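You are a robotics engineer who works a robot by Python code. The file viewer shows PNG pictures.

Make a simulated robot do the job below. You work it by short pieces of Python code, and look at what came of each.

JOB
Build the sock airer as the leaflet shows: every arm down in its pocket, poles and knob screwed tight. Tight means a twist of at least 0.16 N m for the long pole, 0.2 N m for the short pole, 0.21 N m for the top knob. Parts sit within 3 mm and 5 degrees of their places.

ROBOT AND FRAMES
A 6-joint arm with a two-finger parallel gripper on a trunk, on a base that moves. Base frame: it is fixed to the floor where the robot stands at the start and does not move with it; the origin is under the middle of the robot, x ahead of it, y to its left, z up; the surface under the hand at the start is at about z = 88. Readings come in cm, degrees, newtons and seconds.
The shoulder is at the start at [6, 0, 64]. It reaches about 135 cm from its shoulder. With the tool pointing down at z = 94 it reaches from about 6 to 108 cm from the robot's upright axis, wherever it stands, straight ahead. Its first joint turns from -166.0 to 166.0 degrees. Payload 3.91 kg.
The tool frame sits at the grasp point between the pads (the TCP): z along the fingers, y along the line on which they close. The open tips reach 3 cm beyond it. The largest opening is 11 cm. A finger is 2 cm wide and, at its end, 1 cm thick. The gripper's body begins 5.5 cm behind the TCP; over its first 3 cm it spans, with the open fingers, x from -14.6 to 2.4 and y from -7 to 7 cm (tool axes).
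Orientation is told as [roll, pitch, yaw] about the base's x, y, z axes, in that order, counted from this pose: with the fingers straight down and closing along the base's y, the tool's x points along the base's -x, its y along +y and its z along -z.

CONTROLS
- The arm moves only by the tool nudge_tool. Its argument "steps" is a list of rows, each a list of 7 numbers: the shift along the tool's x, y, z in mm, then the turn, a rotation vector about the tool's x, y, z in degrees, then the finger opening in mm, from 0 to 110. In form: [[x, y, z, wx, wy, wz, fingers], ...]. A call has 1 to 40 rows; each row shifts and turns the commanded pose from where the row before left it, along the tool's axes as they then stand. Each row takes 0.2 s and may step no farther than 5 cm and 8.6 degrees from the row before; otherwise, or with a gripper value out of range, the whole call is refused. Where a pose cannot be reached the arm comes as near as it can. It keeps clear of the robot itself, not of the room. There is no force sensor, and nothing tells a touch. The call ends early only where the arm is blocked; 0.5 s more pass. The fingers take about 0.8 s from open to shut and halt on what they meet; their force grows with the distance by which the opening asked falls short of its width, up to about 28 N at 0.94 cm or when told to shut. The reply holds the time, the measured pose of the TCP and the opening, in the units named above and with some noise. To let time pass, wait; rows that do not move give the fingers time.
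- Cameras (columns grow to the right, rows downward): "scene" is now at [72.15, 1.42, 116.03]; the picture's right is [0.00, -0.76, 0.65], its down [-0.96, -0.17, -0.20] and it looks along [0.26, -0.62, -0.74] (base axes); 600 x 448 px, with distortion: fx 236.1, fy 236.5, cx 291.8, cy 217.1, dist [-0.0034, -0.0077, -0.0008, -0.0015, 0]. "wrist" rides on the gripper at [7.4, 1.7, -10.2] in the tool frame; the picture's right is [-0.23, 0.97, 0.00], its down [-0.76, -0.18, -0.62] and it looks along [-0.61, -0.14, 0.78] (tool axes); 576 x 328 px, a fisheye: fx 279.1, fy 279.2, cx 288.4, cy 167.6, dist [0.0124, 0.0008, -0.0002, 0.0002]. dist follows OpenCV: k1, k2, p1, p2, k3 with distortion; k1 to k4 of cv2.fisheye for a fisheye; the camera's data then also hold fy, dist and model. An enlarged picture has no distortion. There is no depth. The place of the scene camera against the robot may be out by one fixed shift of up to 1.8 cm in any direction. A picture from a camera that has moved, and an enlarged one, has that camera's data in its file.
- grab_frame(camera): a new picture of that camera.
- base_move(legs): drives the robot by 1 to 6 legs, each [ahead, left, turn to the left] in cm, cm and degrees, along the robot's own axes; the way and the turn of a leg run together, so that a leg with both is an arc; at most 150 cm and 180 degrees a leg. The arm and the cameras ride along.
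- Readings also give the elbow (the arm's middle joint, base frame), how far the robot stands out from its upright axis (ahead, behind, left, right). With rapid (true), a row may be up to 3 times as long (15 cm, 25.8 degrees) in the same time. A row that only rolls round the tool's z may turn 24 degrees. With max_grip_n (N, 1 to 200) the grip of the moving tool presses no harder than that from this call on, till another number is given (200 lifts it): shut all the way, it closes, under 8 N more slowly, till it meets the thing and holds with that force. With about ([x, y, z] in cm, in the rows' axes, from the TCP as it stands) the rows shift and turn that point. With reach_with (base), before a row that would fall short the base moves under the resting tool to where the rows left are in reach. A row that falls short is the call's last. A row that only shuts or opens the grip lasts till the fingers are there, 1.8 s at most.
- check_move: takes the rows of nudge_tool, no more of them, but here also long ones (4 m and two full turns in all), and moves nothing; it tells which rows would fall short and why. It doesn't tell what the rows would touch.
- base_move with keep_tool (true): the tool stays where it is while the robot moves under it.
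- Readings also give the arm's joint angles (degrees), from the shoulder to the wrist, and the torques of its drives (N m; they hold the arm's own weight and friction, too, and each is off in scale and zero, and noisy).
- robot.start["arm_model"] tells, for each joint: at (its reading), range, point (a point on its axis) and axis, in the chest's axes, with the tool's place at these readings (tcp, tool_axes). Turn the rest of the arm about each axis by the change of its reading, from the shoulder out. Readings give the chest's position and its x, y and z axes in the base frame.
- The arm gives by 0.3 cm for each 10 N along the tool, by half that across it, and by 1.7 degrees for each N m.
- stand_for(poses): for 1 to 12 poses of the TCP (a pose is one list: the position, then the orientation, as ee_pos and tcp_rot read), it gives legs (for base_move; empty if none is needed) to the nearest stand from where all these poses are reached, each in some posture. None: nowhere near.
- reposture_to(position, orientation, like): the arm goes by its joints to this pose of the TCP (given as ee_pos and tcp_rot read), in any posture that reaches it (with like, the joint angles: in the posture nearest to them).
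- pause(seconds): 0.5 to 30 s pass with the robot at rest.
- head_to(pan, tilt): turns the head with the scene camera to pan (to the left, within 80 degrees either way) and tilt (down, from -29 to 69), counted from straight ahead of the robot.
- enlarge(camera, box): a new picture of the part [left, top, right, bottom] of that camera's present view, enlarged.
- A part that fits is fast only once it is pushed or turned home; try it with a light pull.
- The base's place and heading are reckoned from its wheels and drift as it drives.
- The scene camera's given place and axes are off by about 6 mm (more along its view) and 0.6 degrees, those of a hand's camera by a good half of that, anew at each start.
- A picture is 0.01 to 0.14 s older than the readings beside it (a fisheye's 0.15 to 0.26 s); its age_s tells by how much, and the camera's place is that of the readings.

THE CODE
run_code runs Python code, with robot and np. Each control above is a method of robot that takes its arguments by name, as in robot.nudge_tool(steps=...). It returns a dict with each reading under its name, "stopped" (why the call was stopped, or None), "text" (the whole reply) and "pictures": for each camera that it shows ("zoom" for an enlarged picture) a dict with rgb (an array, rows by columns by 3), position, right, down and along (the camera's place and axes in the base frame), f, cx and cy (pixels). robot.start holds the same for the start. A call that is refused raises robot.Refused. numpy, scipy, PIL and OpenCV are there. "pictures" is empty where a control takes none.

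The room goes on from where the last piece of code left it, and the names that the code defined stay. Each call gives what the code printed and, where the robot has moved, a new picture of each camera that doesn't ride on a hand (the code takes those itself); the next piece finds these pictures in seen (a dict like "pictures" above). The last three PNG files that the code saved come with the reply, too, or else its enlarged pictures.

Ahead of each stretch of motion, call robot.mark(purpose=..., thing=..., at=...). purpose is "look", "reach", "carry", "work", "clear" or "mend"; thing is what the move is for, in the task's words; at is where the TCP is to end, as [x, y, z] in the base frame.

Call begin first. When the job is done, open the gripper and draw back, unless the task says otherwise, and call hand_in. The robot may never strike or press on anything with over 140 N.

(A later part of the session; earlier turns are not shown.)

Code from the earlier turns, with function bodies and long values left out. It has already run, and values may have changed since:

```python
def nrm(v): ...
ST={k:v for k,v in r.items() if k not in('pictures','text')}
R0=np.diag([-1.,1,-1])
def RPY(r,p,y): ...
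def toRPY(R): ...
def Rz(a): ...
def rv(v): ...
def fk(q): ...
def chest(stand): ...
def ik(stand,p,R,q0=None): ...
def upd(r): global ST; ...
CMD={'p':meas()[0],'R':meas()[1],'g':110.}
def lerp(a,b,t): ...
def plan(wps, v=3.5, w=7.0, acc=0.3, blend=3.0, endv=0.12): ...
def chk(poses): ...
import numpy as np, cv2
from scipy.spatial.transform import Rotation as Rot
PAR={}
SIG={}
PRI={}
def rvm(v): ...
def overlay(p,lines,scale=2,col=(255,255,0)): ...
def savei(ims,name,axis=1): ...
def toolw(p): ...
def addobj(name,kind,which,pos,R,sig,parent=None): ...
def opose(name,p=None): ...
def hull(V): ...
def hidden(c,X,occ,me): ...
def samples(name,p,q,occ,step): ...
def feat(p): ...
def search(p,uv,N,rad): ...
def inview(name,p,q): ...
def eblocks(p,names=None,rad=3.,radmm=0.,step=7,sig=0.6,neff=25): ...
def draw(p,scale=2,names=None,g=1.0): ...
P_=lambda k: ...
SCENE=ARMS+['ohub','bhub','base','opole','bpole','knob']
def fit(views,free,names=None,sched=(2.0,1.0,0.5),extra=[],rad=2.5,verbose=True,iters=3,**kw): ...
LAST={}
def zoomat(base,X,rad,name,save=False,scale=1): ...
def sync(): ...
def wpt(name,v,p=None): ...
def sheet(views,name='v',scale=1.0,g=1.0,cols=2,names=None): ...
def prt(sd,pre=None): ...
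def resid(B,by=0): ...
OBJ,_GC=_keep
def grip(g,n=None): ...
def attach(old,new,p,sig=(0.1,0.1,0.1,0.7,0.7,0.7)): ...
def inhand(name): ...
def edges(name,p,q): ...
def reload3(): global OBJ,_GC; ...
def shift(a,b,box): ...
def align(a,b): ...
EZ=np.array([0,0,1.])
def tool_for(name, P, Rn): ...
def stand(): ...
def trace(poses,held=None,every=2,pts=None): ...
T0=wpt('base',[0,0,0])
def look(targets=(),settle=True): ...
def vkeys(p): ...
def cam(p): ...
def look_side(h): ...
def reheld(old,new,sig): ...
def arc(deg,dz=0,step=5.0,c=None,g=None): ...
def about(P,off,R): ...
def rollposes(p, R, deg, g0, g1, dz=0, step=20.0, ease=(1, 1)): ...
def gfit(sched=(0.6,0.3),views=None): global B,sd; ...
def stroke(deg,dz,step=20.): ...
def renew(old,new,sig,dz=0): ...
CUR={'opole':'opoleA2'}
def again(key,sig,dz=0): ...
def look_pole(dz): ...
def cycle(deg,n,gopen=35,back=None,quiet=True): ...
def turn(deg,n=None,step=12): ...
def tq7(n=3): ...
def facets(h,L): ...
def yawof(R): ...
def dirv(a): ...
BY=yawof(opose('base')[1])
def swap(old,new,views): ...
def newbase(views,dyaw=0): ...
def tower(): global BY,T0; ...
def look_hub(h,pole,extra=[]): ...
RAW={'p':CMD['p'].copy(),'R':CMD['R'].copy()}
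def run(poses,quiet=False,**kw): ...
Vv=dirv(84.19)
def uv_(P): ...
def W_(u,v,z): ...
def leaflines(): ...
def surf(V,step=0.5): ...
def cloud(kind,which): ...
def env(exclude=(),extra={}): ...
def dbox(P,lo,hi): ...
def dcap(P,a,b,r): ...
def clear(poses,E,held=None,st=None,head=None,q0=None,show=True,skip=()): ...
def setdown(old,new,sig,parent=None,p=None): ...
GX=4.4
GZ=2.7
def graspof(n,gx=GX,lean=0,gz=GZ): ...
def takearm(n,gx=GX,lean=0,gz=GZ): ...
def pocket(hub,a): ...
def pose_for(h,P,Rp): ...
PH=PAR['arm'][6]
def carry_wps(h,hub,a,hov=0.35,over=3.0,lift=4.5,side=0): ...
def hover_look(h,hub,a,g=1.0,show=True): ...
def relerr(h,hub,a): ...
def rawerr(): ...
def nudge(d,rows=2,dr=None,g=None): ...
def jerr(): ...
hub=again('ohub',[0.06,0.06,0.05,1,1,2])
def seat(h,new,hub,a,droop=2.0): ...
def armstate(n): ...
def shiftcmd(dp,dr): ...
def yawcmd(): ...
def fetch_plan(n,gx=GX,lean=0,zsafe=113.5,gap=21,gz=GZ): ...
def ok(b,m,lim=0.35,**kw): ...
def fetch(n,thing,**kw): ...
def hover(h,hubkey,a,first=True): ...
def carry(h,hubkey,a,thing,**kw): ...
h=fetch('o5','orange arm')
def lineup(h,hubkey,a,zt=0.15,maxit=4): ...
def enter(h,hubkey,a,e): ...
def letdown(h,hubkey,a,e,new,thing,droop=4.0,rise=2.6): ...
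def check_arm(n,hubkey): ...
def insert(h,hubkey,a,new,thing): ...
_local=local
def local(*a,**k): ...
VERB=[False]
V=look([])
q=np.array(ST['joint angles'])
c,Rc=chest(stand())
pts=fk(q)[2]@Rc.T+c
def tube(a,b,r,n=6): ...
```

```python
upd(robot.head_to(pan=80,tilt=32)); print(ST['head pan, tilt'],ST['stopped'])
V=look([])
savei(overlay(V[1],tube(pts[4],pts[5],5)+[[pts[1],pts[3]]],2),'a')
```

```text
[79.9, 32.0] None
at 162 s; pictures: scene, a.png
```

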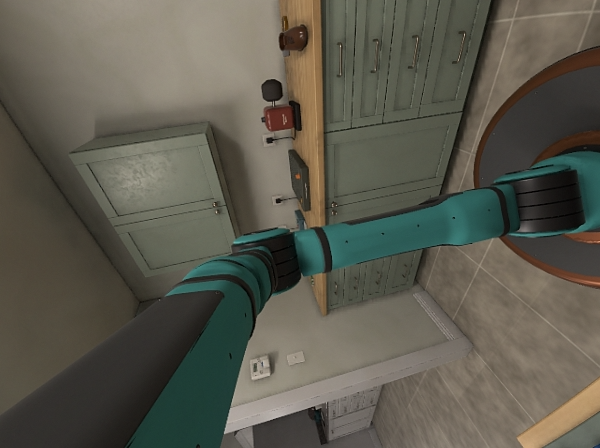

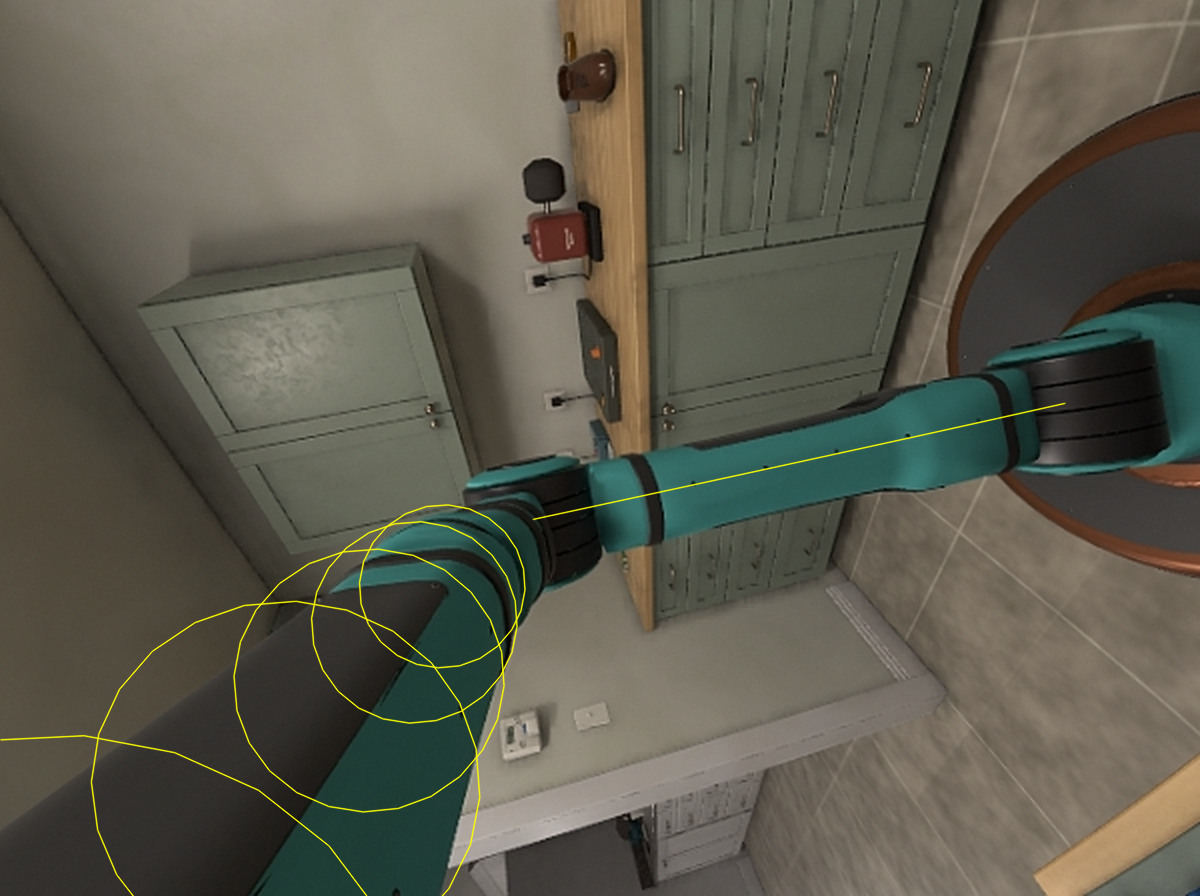

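```python
upd(robot.head_to(pan=0,tilt=18))
def fixroll(n):
    # a seated arm cannot roll: drop that part of the fitted rotation
    t,R=opose(n); hub=OBJ[n]['parent']; P,Rp=pocket(hub,yawof(R)); r=np.degrees(Rot.from_matrix(Rp.T@R).as_rotvec()); e=Rp.T@(t-P); e[1]-=0.58*np.radians(r[0])
    a,A=opose(hub); Rk=A.T@Rp
    addobj(n,'arm',OBJ[n]['which'],A.T@(P+Rp@e-a),Rk@rv(np.array([0,r[1],r[2]])),[0.04,0.04,0.06,0.3,0.3,0.8],hub)
fixroll('oP2'); fixroll('oP3')
def lineup(h,hubkey,a,zt=0.16,maxit=3):
    e,r=relerr(h,CUR[hubkey],a)
    for it in range(maxit):
        if abs(e[0])<0.075 and abs(e[1])<0.05 and abs(r[2])<1.0 and e[2]<0.7: return e
        P,Rp=pocket(CUR[hubkey],a); t,R=opose(h,LAST['w']); foot=t-R[:,2]*PH
        dr=np.where(np.abs(r)>[0.8,0.9,0.7],-r*0.8,0); drw=Rp@dr
        c=-e[:2]; nc=np.linalg.norm(c); c=c*max(0.5,1-0.03/nc)
        d=Rp@np.array([c[0],c[1],min(0,zt-e[2]) if e[2]>0.07 else 0.1])-np.cross(np.radians(drw),foot-CMD['p'])
        nudge(d,3 if np.linalg.norm(d)>0.25 else 2,dr=drw); print(' nudge',Rp.T@d,dr)
        e,r=hover(h,hubkey,a,first=False)
    return e
def enter(h,hubkey,a,e):
    P,Rp=pocket(CUR[hubkey],a)
    nudge(Rp@np.array([-e[0]*0.4,-e[1]*0.4,-e[2]-0.3]),3 if e[2]<0.3 else 4)
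    e,r=hover(h,hubkey,a,first=False); return e
_seat=seat
def seat(h,new,hub,a,droop=4.4):
    n=_seat(h,new,hub,a,droop); return n
def insert(h,hubkey,a,new,thing):
    robot.mark(purpose='work',thing=thing,at=list(map(float,CMD['p']-[0,0,2])))
    e=lineup(h,hubkey,a)
    if abs(e[0])>0.09 or abs(e[1])>0.06: print('not lined up'); return None
    e=enter(h,hubkey,a,e)
    if e[2]>-0.15: print('did not enter'); return None
    n=letdown(h,hubkey,a,e,new,thing)
    if n: SIG['o'+n][3:5]=0.4; check_arm(n,hubkey)
    return n
ps=fetch_plan('o0'); b,m,q=clear(ps,env())
```

```text
n 21 joint margin 17.8 [-26.  -6.  91.  -5.  97. -55.] ikerr 0.00 {'finger': (0.5, 'o0', 20), 'palm': (2.0, 'leaflet', 12), 'body': (1.9, 'leaflet', 13), 'cam': (1.7, 'leaflet', 15), 'head': (3.6, 'leaflet', 8), 'wrist': (2.8, 'leaflet', 19), 'fore': (3.5, 'leaflet', 20)}
at 164 s; pictures: scene
```

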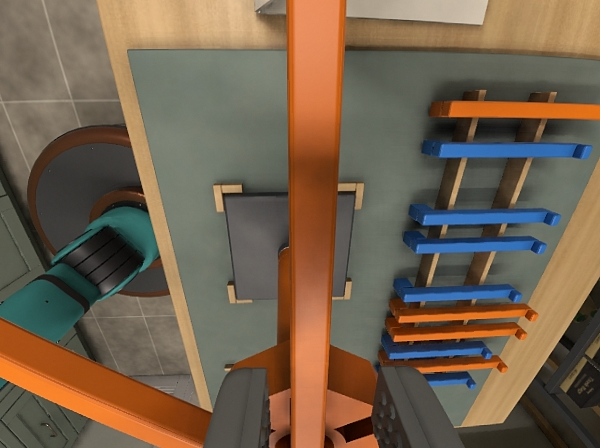

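```python
def fetch_plan(n,gx=GX,lean=0,zsafe=113.5,gap=21,gz=GZ,side=0):
    pg,Rg=graspof(n,gx,lean,gz); y0=yawcmd(); y1=yawof(opose(n)[1]); p0=CMD['p']; up=EZ
    zs=max(zsafe,p0[2]); wps=[]; pe=pg+Vv*side
    if p0[2]<zsafe-0.3: wps.append((np.array([*p0[:2],zs]),None,26))
    fs=[(0.3,0.05),(0.6,0.3),(0.88,0.7)] if abs(y1-y0)>70 else [(0.7,0.65)]
    for f,fr in fs: wps.append((np.array([*(p0+(pe-p0)*fr)[:2],zs]),RPY(0,lean*fr,y0+(y1-y0)*f),gap+3))
    wps+=[(pe+up*11,Rg,gap),(pg+up*3.5,Rg,gap),(pg,Rg,gap,1.5)]
    return plan(wps,w=8,blend=3)
def carry_wps(h,hub,a,hov=0.35,over=3.0,lift=4.5,side=0):
    P,Rp=pocket(hub,a); t,R=opose(h); P0=CMD['p']+CMD['R']@t; y0=yawof(CMD['R']@R); zt=P[2]+PH+hov
    wps=[(CMD['p']+[0,0,lift],None,0)]
    if side: wps.append((CMD['p']+[0,0,lift+5]+Vv*side,None,0))
    big=abs(a-y0)>70
    seq=[(0.04,0.3,0.7),(0.2,0.72,1.0),(0.55,0.97,1.0),(0.85,1.0,0.96)] if big else [(0.2,0.3,0.7),(0.7,0.68,0.97)]
    for f,fr,fz in seq:
        Pp=P0+(P-P0)*fr; Pp[2]=P0[2]+(zt+over-P0[2])*fz
        wps.append((*pose_for(h,Pp,Rz(y0+(a-y0)*f)),0))
    wps.append((*pose_for(h,P+Rp[:,2]*(PH+hov+1.2),Rp),0)); wps.append((*pose_for(h,P+Rp[:,2]*(PH+hov),Rp),0,0.6))
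    return wps
h=fetch('o0','orange arm',side=-2.5)
if h and carry(h,'ohub',24.2,'orange arm',side=-2.5):
    n=insert(h,'ohub',24.2,'oP1','orange arm'); sheet(LAST['V'],'a',0.7,cols=4)
```

```text
n 21 joint margin 17.8 [-26.  -6.  91.  -5.  97. -55.] ikerr 0.00 {'finger': (0.5, 'o0', 20), 'palm': (3.7, 'leaflet', 12), 'body': (3.0, 'leaflet', 15), 'cam': (1.7, 'leaflet', 18), 'head': (4.3, 'leaflet', 8), 'wrist': (2.8, 'leaflet', 19), 'fore': (3.5, 'leaflet', 20)}
t 168.8 p [88.29 -0.39 93.74] rpy [0.2, -0.2, -6.0] gap 1.08 | meas-cmd [ 0.027 -0.087 -0.111] [ 0.179 -0.219 -0.268] | q [-21.5, 10.1, 0.0, 92.0, 0.0, 77.5, 27.9] tq [0.66, -35.62, 0.22, -20.45, -0.02, -0.14, 0.12]
n 14 joint margin 18.8 [-19.  -0.  84.  -1.  96.   1.] ikerr 0.00 {'finger': (1.0, 'b1', 0), 'palm': (3.7, 'leaflet', 4), 'body': (2.9, 'leaflet', 2), 'cam': (1.7, 'leaflet', 0), 'head': (5.3, 'b1', 0), 'wrist': (2.8, 'leaflet', 0), 'fore': (3.6, 'leaflet', 0), 'held': (5.9, 'b1', 3)}
peg foot rel pocket [rad,tan,z] [-0.107  0.004  0.387] rot [ 0.101 -0.06  -0.234]
raw err [-0.015  0.007 -0.087] [ 0.019 -0.279  0.008]
peg foot rel pocket [rad,tan,z] [-0.107  0.004  0.387] rot [ 0.101 -0.06  -0.234]
 nudge [ 0.077 -0.003 -0.227] [0. 0. 0.]
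peg foot rel pocket [rad,tan,z] [-0.082  0.026  0.144] rot [ 0.044 -0.048 -0.236]
 nudge [ 0.054 -0.017  0.   ] [0. 0. 0.]
peg foot rel pocket [rad,tan,z] [-0.057 -0.064  0.211] rot [ 0.332 -0.044 -0.222]
 nudge [ 0.037  0.042 -0.051] [0. 0. 0.]
peg foot rel pocket [rad,tan,z] [-0.022 -0.04   0.075] rot [ 0.298 -0.02  -0.237]
peg foot rel pocket [rad,tan,z] [ 0.013 -0.009 -0.16 ] rot [ 0.323  0.023 -0.237]
t 179.7 p [ 75.77  -9.28 109.14] rpy [-2.6, 3.4, 23.6] gap 1.08 | meas-cmd [-0.054 -0.014  0.065] [ 0.212 -0.083 -0.232] | q [-18.8, -3.2, 0.0, 91.3, -3.0, 94.9, -4.7] tq [-0.35, -21.6, 0.16, -20.57, -0.23, -0.24, 0.16]
oP1 rel pocket [0.019 0.05  0.123] [1.328 4.439 0.052] world droop 5.9 yaw 23.7
oP3 rel pocket [ 0.021 -0.014  0.14 ] [-0.027  4.787  0.994] world droop 6.0 yaw 145.0
oP2 rel pocket [0.044 0.021 0.136] [ 0.345  4.862 -0.019] world droop 7.6 yaw 83.8
hub rpy [-2.352  1.47  23.766]
at 182 s; pictures: scene, a.png
```

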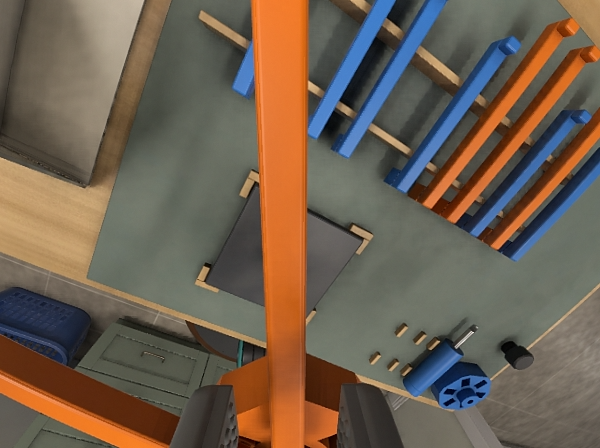

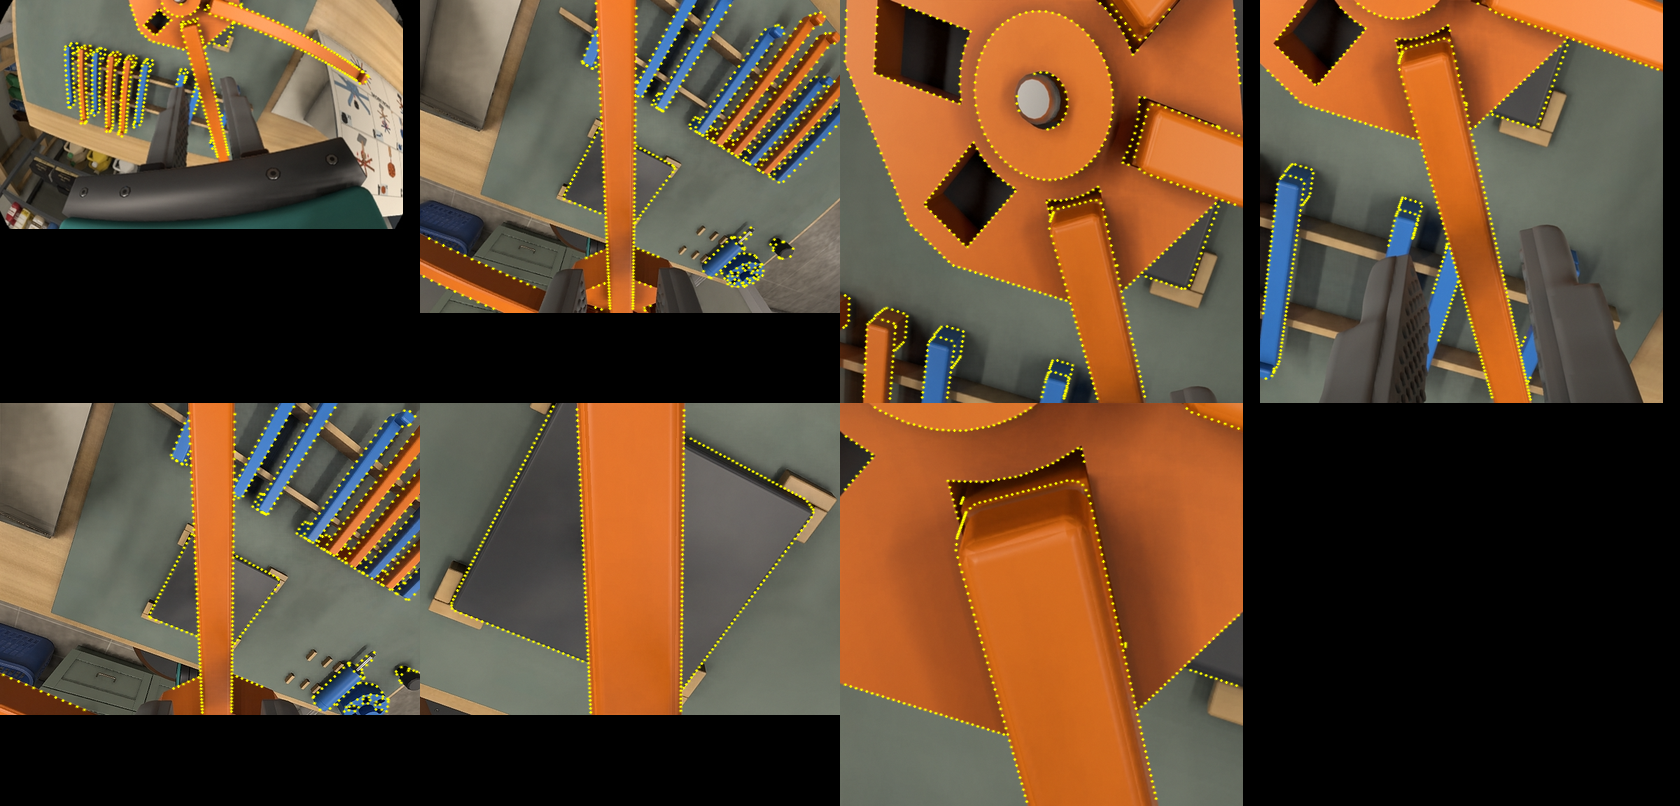

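```python
P,Rp=pocket(CUR['ohub'],-156); pg,Rg=graspof('o7'); t,R=opose('o7'); Rh=Rg.T@R; thh=Rg.T@(t-pg)
A=Rp@Rh.T; p=P+Rp[:,2]*2-A@thh
print(ik(stand(),p,A)[0], 'reading offsets: j7 read-true about +0.3')
for dy in [0,0.5,1,1.5]:
    ps=[(CMD['p']+[0,0,2],CMD['R'],0)]+[(p,Rz((-156-24)*(f-1))@A,0) for f in(0.33,0.66)]+[(p,Rz(-dy)@A,0)]
    chk(ps)
```

```text
[-16.542 -16.66    0.    101.158  -2.456  96.973 173.074] reading offsets: j7 read-true about +0.3
every row is in reach
every row is in reach
every row is in reach
every row is in reach
at 182 s; pictures: scene
```

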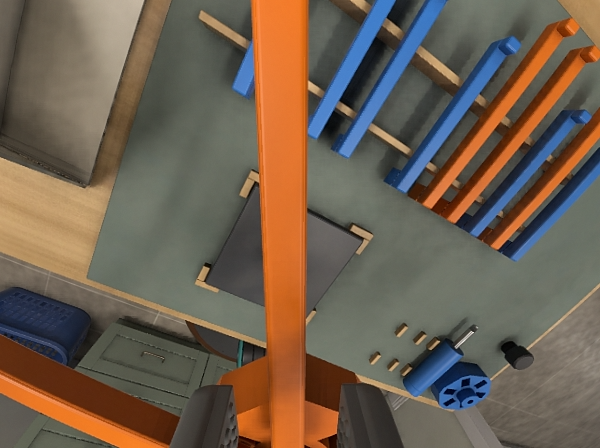

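```python
def heldspec(n,**kw):
    pg,Rg=graspof(n,**kw); t,R=opose(n); return ('arm',OBJ[n]['which'],Rg.T@(t-pg),Rg.T@R)
for lean in [0,10,20,25]:
    for roll in [1,0.4]:
        _,_,thh,Rh=heldspec('o7',lean=lean); r=Rot.from_matrix(Rz(yawof(Rp)).T@Rp).as_rotvec(); Rq=Rz(yawof(Rp))@Rot.from_rotvec(r*[roll,1,1]).as_matrix()
        A=Rq@Rh.T; p=P+Rp[:,2]*2-A@thh
        print(lean,roll,ik(stand(),p,A)[0].round(1))
    b,m,q=clear(fetch_plan('o7',lean=lean),env())
```

```text
0 1 [-16.5 -16.7   0.  101.2  -2.5  97.  173.1]
0 0.4 [-15.8 -16.6   0.  101.1  -1.1  97.1 172.4]
n 14 joint margin 16.0 [-17.  -2.  86.  -3.  99.  -4.] ikerr 0.00 {'finger': (0.5, 'o7', 13), 'cam': (4.4, 'ohub_7', 10), 'head': (4.3, 'o8', 13)}
10 1 [-15.8 -20.4   0.  104.1  -1.1  87.8 172.4]
10 0.4 [-15.  -20.3   0.  104.1   0.4  88.  171.7]
n 14 joint margin 12.5 [ -7.   4.  81.   1. 102.   5.] ikerr 0.00 {'finger': (0.5, 'o7', 13), 'head': (2.4, 'o8', 13)}
20 1 [-14.9 -24.2   0.  107.6   0.5  78.2 171.3]
20 0.4 [-14.  -24.1   0.  107.5   2.1  78.4 170.6]
n 14 joint margin 6.0 [ -7.   6.  78.   1. 109.   4.] ikerr 0.00 {'finger': (0.5, 'o8', 13), 'palm': (5.6, 'b9', 13), 'head': (0.4, 'o8', 13)}
25 1 [-14.4 -26.1   0.  109.5   1.5  73.3 170.6]
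25 0.4 [-13.5 -26.    0.  109.4   3.2  73.5 169.8]
n 15 joint margin 2.3 [ -5.   9.  77.   2. 113.   6.] ikerr 0.00 {'finger': (0.4, 'b6', 14), 'palm': (5.0, 'b9', 14), 'head': (-0.4, 'o8', 14)}
at 182 s; pictures: none, as the robot has not moved
```

```python
def letdown(h,hubkey,a,e,new,thing,droop=4.0,rise=2.6,swing=0):
    hub=CUR[hubkey]; P,Rp=pocket(hub,a); tp,tR,_=toolw(LAST['w']); t,R=opose(h,LAST['w'])
    d=Rp@np.array([-e[0]*0.5,-e[1]*0.5,-PH-e[2]]); p1=CMD['p']+d; R1=CMD['R']
    piv=P+Rp[:,0]*1.44+(CMD['p']-tp); A=rv(Rp[:,1]*droop); p2=piv+A@(p1-piv)-[0,0,0.12]; R2=A@R1
    wps=[(p1+Rp[:,2]*0.2,R1,0,0.6),(p1-[0,0,0.14],R1,0,0.2)]
    if swing:
        c=T0+(CMD['p']-tp); k=int(np.ceil(abs(swing)/8))
        for f in np.arange(1,k+1)/k:
            pp,RR,_=lerp((p1-[0,0,0.1],R1,0),(p2,R2,0),f); S=Rz(swing*f); wps.append((c+S@(pp-c),S@RR,0,1.2))
        p2,R2=wps[-1][:2]
    else: wps.append((p2,R2,0,0.7))
    ps=plan(wps,blend=0.02,w=6)
    if not run(ps): return
    robot.mark(purpose='clear',thing=thing,at=list(map(float,p2+[0,0,rise])))
    run([(p2+[0,0,0.05],R2,15),(p2+[0,0,0.3],R2,26),(p2+[0,0,1.3],R2,26),(p2+[0,0,rise-0.3],R2,26),(p2+[0,0,rise],R2,26)],quiet=True)
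    n=seat(h,new,hub,a,4.5); PAR['o'+n][2]+=0.08; PRI['o'+n][2]+=0.08; SIG['o'+n][:]=[0.04,0.04,0.06,0.4,0.4,1.2]
    if swing: v=PAR['o'+hub]; OBJ[hub]['R']=rvm(v[3:])@OBJ[hub]['R']@Rz(swing); v[3:]=0
    return n
def insert(h,hubkey,a,new,thing,**kw):
    robot.mark(purpose='work',thing=thing,at=list(map(float,CMD['p']-[0,0,2])))
    e=lineup(h,hubkey,a)
    if abs(e[0])>0.09 or abs(e[1])>0.06: print('not lined up'); return None
    e=enter(h,hubkey,a,e)
    if e[2]>-0.13: print('did not enter'); return None
    n=letdown(h,hubkey,a,e,new,thing,**kw)
    if n: check_arm(n,hubkey)
    return n
h=fetch('o7','orange arm')
if h and carry(h,'ohub',-96,'orange arm'):
    n=insert(h,'ohub',-96,'oP5','orange arm',swing=6); sheet(LAST['V'],'a',0.7,cols=4)
```

```text
n 14 joint margin 16.0 [-17.  -2.  86.  -3.  99.  -4.] ikerr 0.00 {'finger': (0.5, 'o7', 13), 'cam': (4.4, 'ohub_7', 10), 'head': (4.3, 'o8', 13)}
t 185.6 p [ 85.82 -22.83  93.92] rpy [0.1, -0.1, -6.0] gap 1.08 | meas-cmd [-0.162 -0.051  0.068] [ 0.089 -0.11  -0.186] | q [-2.8, 3.1, 0.0, 100.4, 0.0, 76.3, 9.1] tq [0.72, -28.51, 0.32, -20.72, -0.09, -0.45, 0.11]
n 21 joint margin 17.4 [-8. -9. 92.  0. 98. 64.] ikerr 0.00 {'finger': (1.0, 'b6', 0), 'cam': (4.0, 'ohub_7', 2), 'head': (5.2, 'o8', 0), 'held': (1.8, 'ohub_7', 13)}
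peg foot rel pocket [rad,tan,z] [ 0.149 -0.096  0.445] rot [-0.196  0.005  0.353]
raw err [-0.032 -0.095  0.012] [-0.158  0.205  0.365]
peg foot rel pocket [rad,tan,z] [ 0.149 -0.096  0.445] rot [-0.196  0.005  0.353]
 nudge [-0.124  0.079 -0.285] [0. 0. 0.]
peg foot rel pocket [rad,tan,z] [-0.002  0.092  0.154] rot [-0.186 -0.209  0.111]
 nudge [ 0.001 -0.062  0.   ] [0. 0. 0.]
peg foot rel pocket [rad,tan,z] [ 0.022 -0.044  0.196] rot [-0.321 -0.041 -0.015]
peg foot rel pocket [rad,tan,z] [ 0.048 -0.026 -0.233] rot [-0.454 -0.15  -0.042]
t 197.1 p [ 69.18 -19.75 109.48] rpy [-0.1, 1.3, -90.4] gap 1.08 | meas-cmd [ 0.106 -0.245  0.166] [ 0.076 -0.034 -0.186] | q [-7.4, -12.7, 0.0, 100.0, 1.3, 92.6, 98.3] tq [1.76, -11.19, 0.09, -19.97, -0.22, -0.23, 0.17]
oP1 rel pocket [0.083 0.021 0.111] [0.19  4.334 0.192] world droop 4.6 yaw 29.7
oP3 rel pocket [ 0.014 -0.006  0.214] [-0.387  4.8    0.777] world droop 4.9 yaw 150.3
oP2 rel pocket [0.044 0.021 0.136] [ 0.345  4.862 -0.019] world droop 5.2 yaw 89.5
oP5 rel pocket [0.031 0.032 0.106] [ 0.598  5.153 -0.074] world droop 4.9 yaw -90.5
hub rpy [-0.198  0.234 29.522]
at 199 s; pictures: scene, a.png
```

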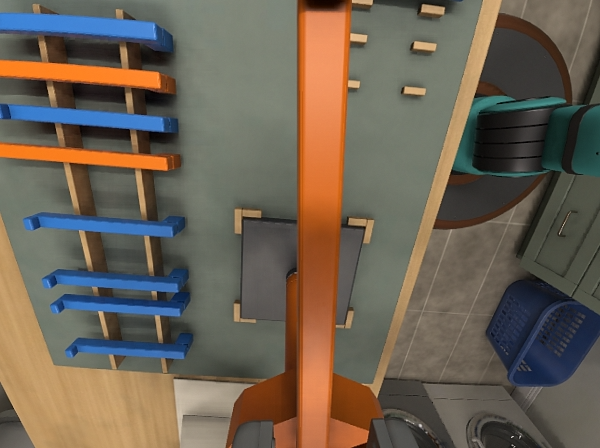

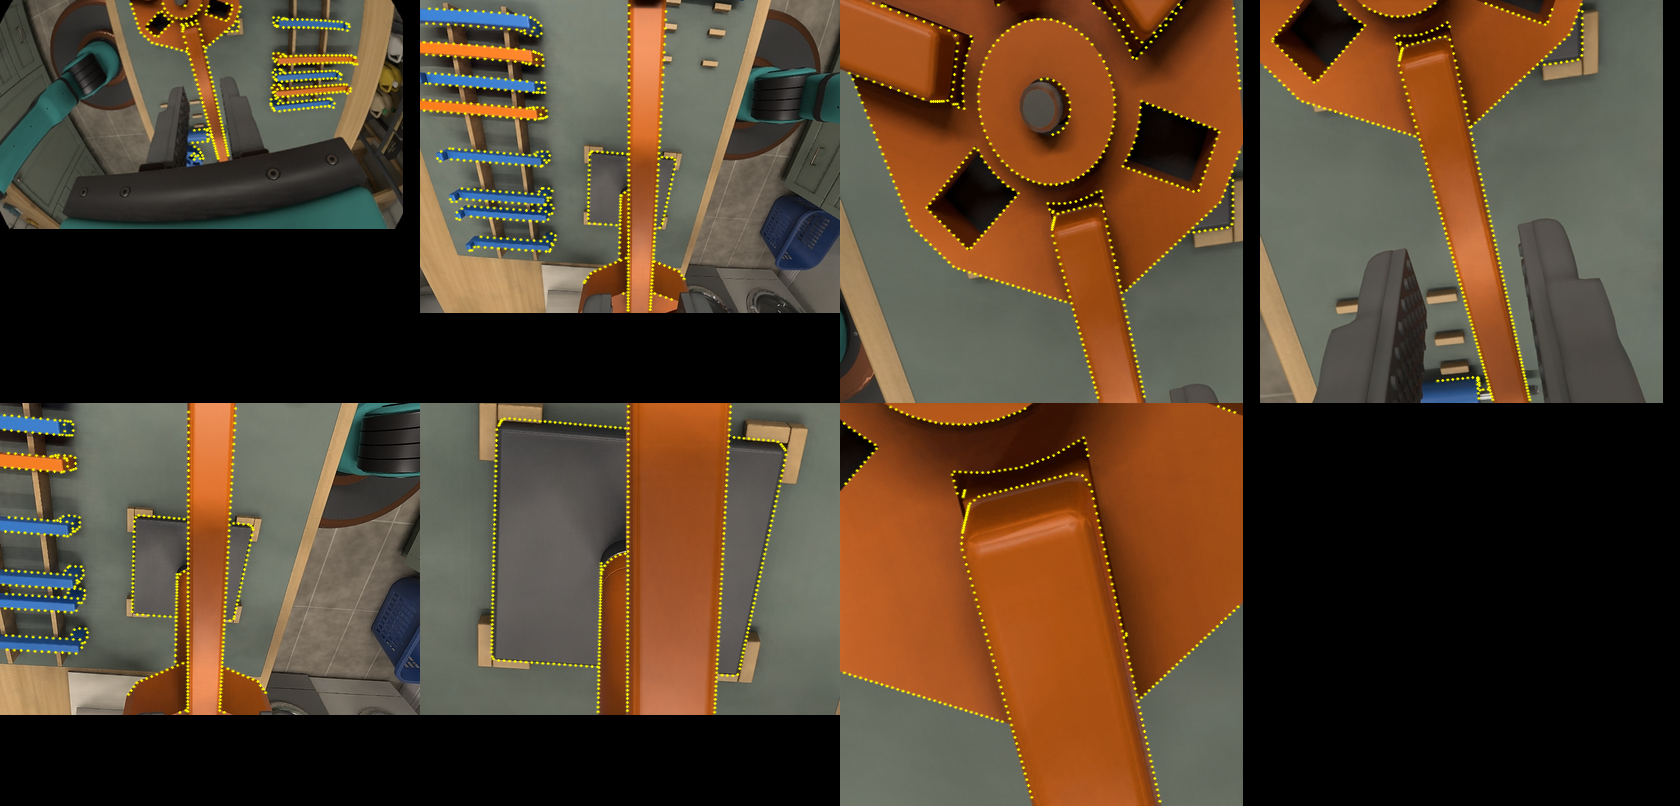

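```python
h=fetch('o8','orange arm')
if h:
    ps=plan(carry_wps(h,CUR['ohub'],-150.5),w=8,blend=3); chk(ps)
    if carry(h,'ohub',-150.5,'orange arm'):
        n=insert(h,'ohub',-150.5,'oP4','orange arm'); sheet(LAST['V'],'a',0.7,cols=4)
```

```text
n 20 joint margin 18.2 [ -7. -11.  95.   1.  97.  87.] ikerr 0.00 {'finger': (0.5, 'o8', 19), 'cam': (5.9, 'oP5', 19), 'head': (4.3, 'o8', 19), 'fore': (5.9, 'oP5', 19)}
t 204.3 p [ 85.71 -26.12  93.85] rpy [0.0, -0.2, -5.7] gap 1.08 | meas-cmd [ 0.047 -0.137 -0.011] [-0.02  -0.199  0.082] | q [0.2, 2.8, 0.0, 100.8, -0.1, 76.0, 5.9] tq [0.49, -28.99, -0.26, -20.36, -0.11, -0.22, 0.12]
every row is in reach
n 27 joint margin 6.9 [-14. -17. 101.  -0.  96. 165.] ikerr 0.00 {'finger': (1.0, 'b9', 0), 'cam': (5.3, 'oP5', 2), 'head': (5.4, 'b9', 0), 'held': (1.4, 'opoleF', 18)}
  fit med 0.62
peg foot rel pocket [rad,tan,z] [-0.193  0.026  0.471] rot [-0.546 -0.029 -0.284]
raw err [ 0.079 -0.001  0.01 ] [-0.049  0.233 -0.082]
peg foot rel pocket [rad,tan,z] [-0.193  0.026  0.471] rot [-0.546 -0.029 -0.284]
 nudge [ 0.163 -0.022 -0.311] [0. 0. 0.]
  fit med 0.64
peg foot rel pocket [rad,tan,z] [ 0.108 -0.062  0.118] rot [-0.51  -0.017 -0.229]
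 nudge [-0.082  0.047 -0.   ] [0. 0. 0.]
  fit med 0.65
peg foot rel pocket [rad,tan,z] [0.011 0.025 0.211] rot [-0.621  0.051 -0.15 ]
  fit med 0.64
peg foot rel pocket [rad,tan,z] [ 0.008  0.007 -0.356] rot [-0.585 -0.053 -0.077]
t 218.2 p [ 62.67 -16.3  109.17] rpy [-0.1, 3.6, -150.4] gap 1.08 | meas-cmd [-0.002 -0.114  0.15 ] [0.179 0.289 0.049] | q [-13.6, -19.2, 0.0, 105.5, 1.0, 90.2, 164.5] tq [1.53, -3.19, -0.43, -20.25, 0.08, -0.85, 0.08]
oP1 rel pocket [0.083 0.021 0.111] [0.19  4.334 0.192] world droop 4.6 yaw 30.4
oP3 rel pocket [-0.013  0.011  0.152] [ 0.532  4.913 -0.181] world droop 5.0 yaw 150.1
oP2 rel pocket [0.038 0.001 0.158] [ 0.168  4.413 -0.096] world droop 4.7 yaw 90.1
oP5 rel pocket [0.064 0.022 0.11 ] [ 0.018  4.904 -0.007] world droop 4.6 yaw -89.8
oP4 rel pocket [-0.038  0.033  0.229] [ 0.695  5.188 -0.158] world droop 5.0 yaw -149.9
hub rpy [-0.222  0.224 30.226]
at 220 s; pictures: scene, a.png
```

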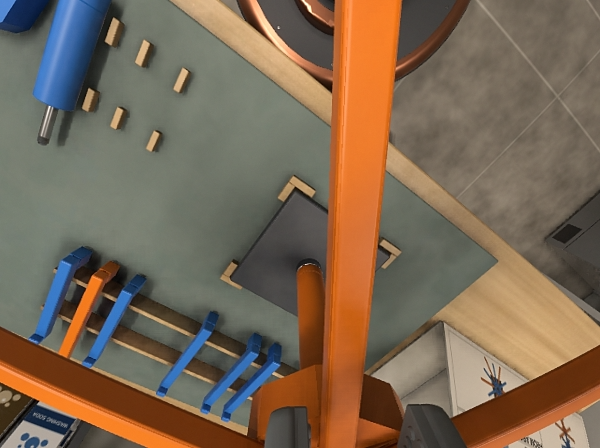

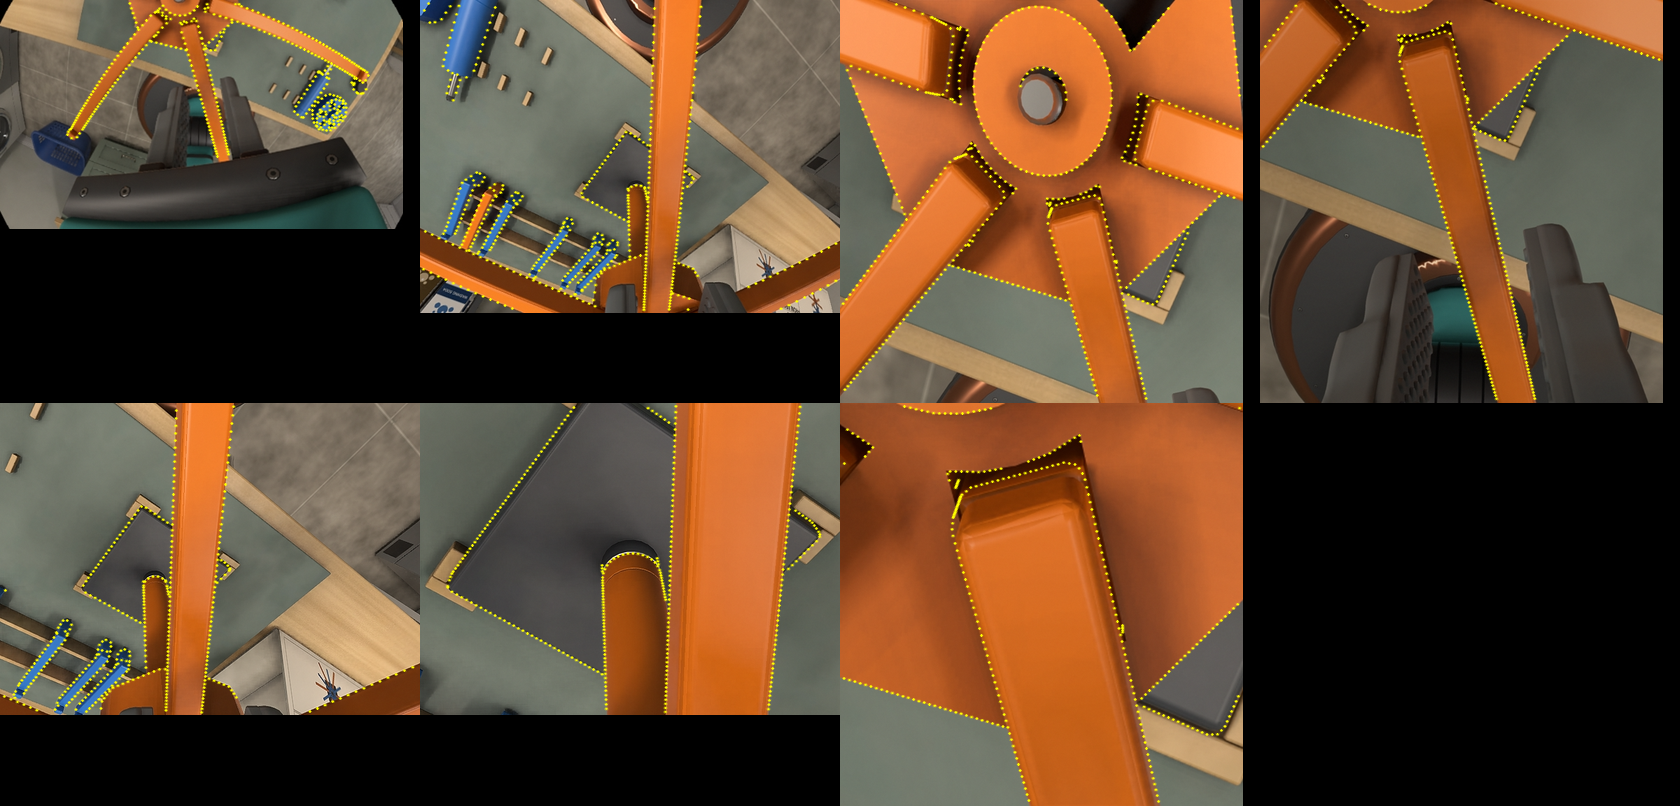

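```python
h=fetch('o10','orange arm')
if h and carry(h,'ohub',-30,'orange arm'):
    sw=BY+30-yawof(opose(CUR['ohub'])[1])-0.2; print('swing',sw)
    n=insert(h,'ohub',-30,'oP6','orange arm',swing=sw); sheet(LAST['V'],'a',0.7,cols=4)
```

```text
n 27 joint margin 7.5 [-13. -18. 101.   1.  93. 164.] ikerr 0.00 {'finger': (0.5, 'o10', 26), 'cam': (5.1, 'oP5', 26), 'head': (4.3, 'o10', 26), 'fore': (5.3, 'oP5', 26)}
t 226.7 p [ 85.05 -32.49  93.82] rpy [0.0, 0.0, -5.7] gap 1.09 | meas-cmd [ 0.051 -0.087 -0.044] [0.   0.   0.09] | q [6.0, 2.5, 0.0, 101.1, 0.0, 76.2, 0.1] tq [1.01, -28.69, 0.02, -21.16, 0.02, -0.27, 0.1]
n 15 joint margin 19.0 [-5. -3. 87. -0. 96. 29.] ikerr 0.00 {'finger': (1.0, 'b9', 0), 'cam': (4.7, 'oP5', 2), 'head': (5.3, 'b9', 0), 'fore': (5.9, 'oP5', 0), 'held': (4.7, 'oP5', 7)}
peg foot rel pocket [rad,tan,z] [0.126 0.04  0.414] rot [ 0.5   -0.292 -0.144]
raw err [-0.001 -0.106  0.062] [ 0.13  -0.386 -0.064]
swing -6.481848026542623
peg foot rel pocket [rad,tan,z] [0.126 0.04  0.414] rot [ 0.5   -0.292 -0.144]
 nudge [-0.097 -0.031 -0.254] [0. 0. 0.]
peg foot rel pocket [rad,tan,z] [-0.037  0.004  0.174] rot [ 0.464 -0.33  -0.12 ]
peg foot rel pocket [rad,tan,z] [ 0.025 -0.036 -0.232] rot [ 0.351 -0.082 -0.14 ]
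t 236.3 p [ 75.   -16.79 109.22] rpy [-0.3, 3.8, -36.1] gap 1.09 | meas-cmd [-0.025 -0.056  0.277] [-0.064 -0.105  0.177] | q [-9.2, -5.8, 0.0, 93.9, 2.5, 94.5, 46.0] tq [0.58, -18.72, 0.33, -19.79, -0.27, -0.17, 0.04]
oP1 rel pocket [0.072 0.024 0.124] [-0.004  4.78   0.033] world droop 4.8 yaw 25.0
oP3 rel pocket [-0.013  0.011  0.152] [ 0.532  4.913 -0.181] world droop 5.0 yaw 144.8
oP2 rel pocket [ 0.08  -0.006  0.117] [-0.014  4.42   0.492] world droop 4.5 yaw 85.5
oP5 rel pocket [0.078 0.01  0.129] [-0.358  4.972 -0.441] world droop 4.9 yaw -95.5
oP4 rel pocket [-0.022  0.013  0.176] [0.305 4.557 0.061] world droop 4.6 yaw -155.0
oP6 rel pocket [-0.011 -0.008  0.163] [ 1.129  4.574 -0.361] world droop 4.5 yaw -35.4
hub rpy [-0.073  0.001 24.965]
at 239 s; pictures: scene, a.png
```

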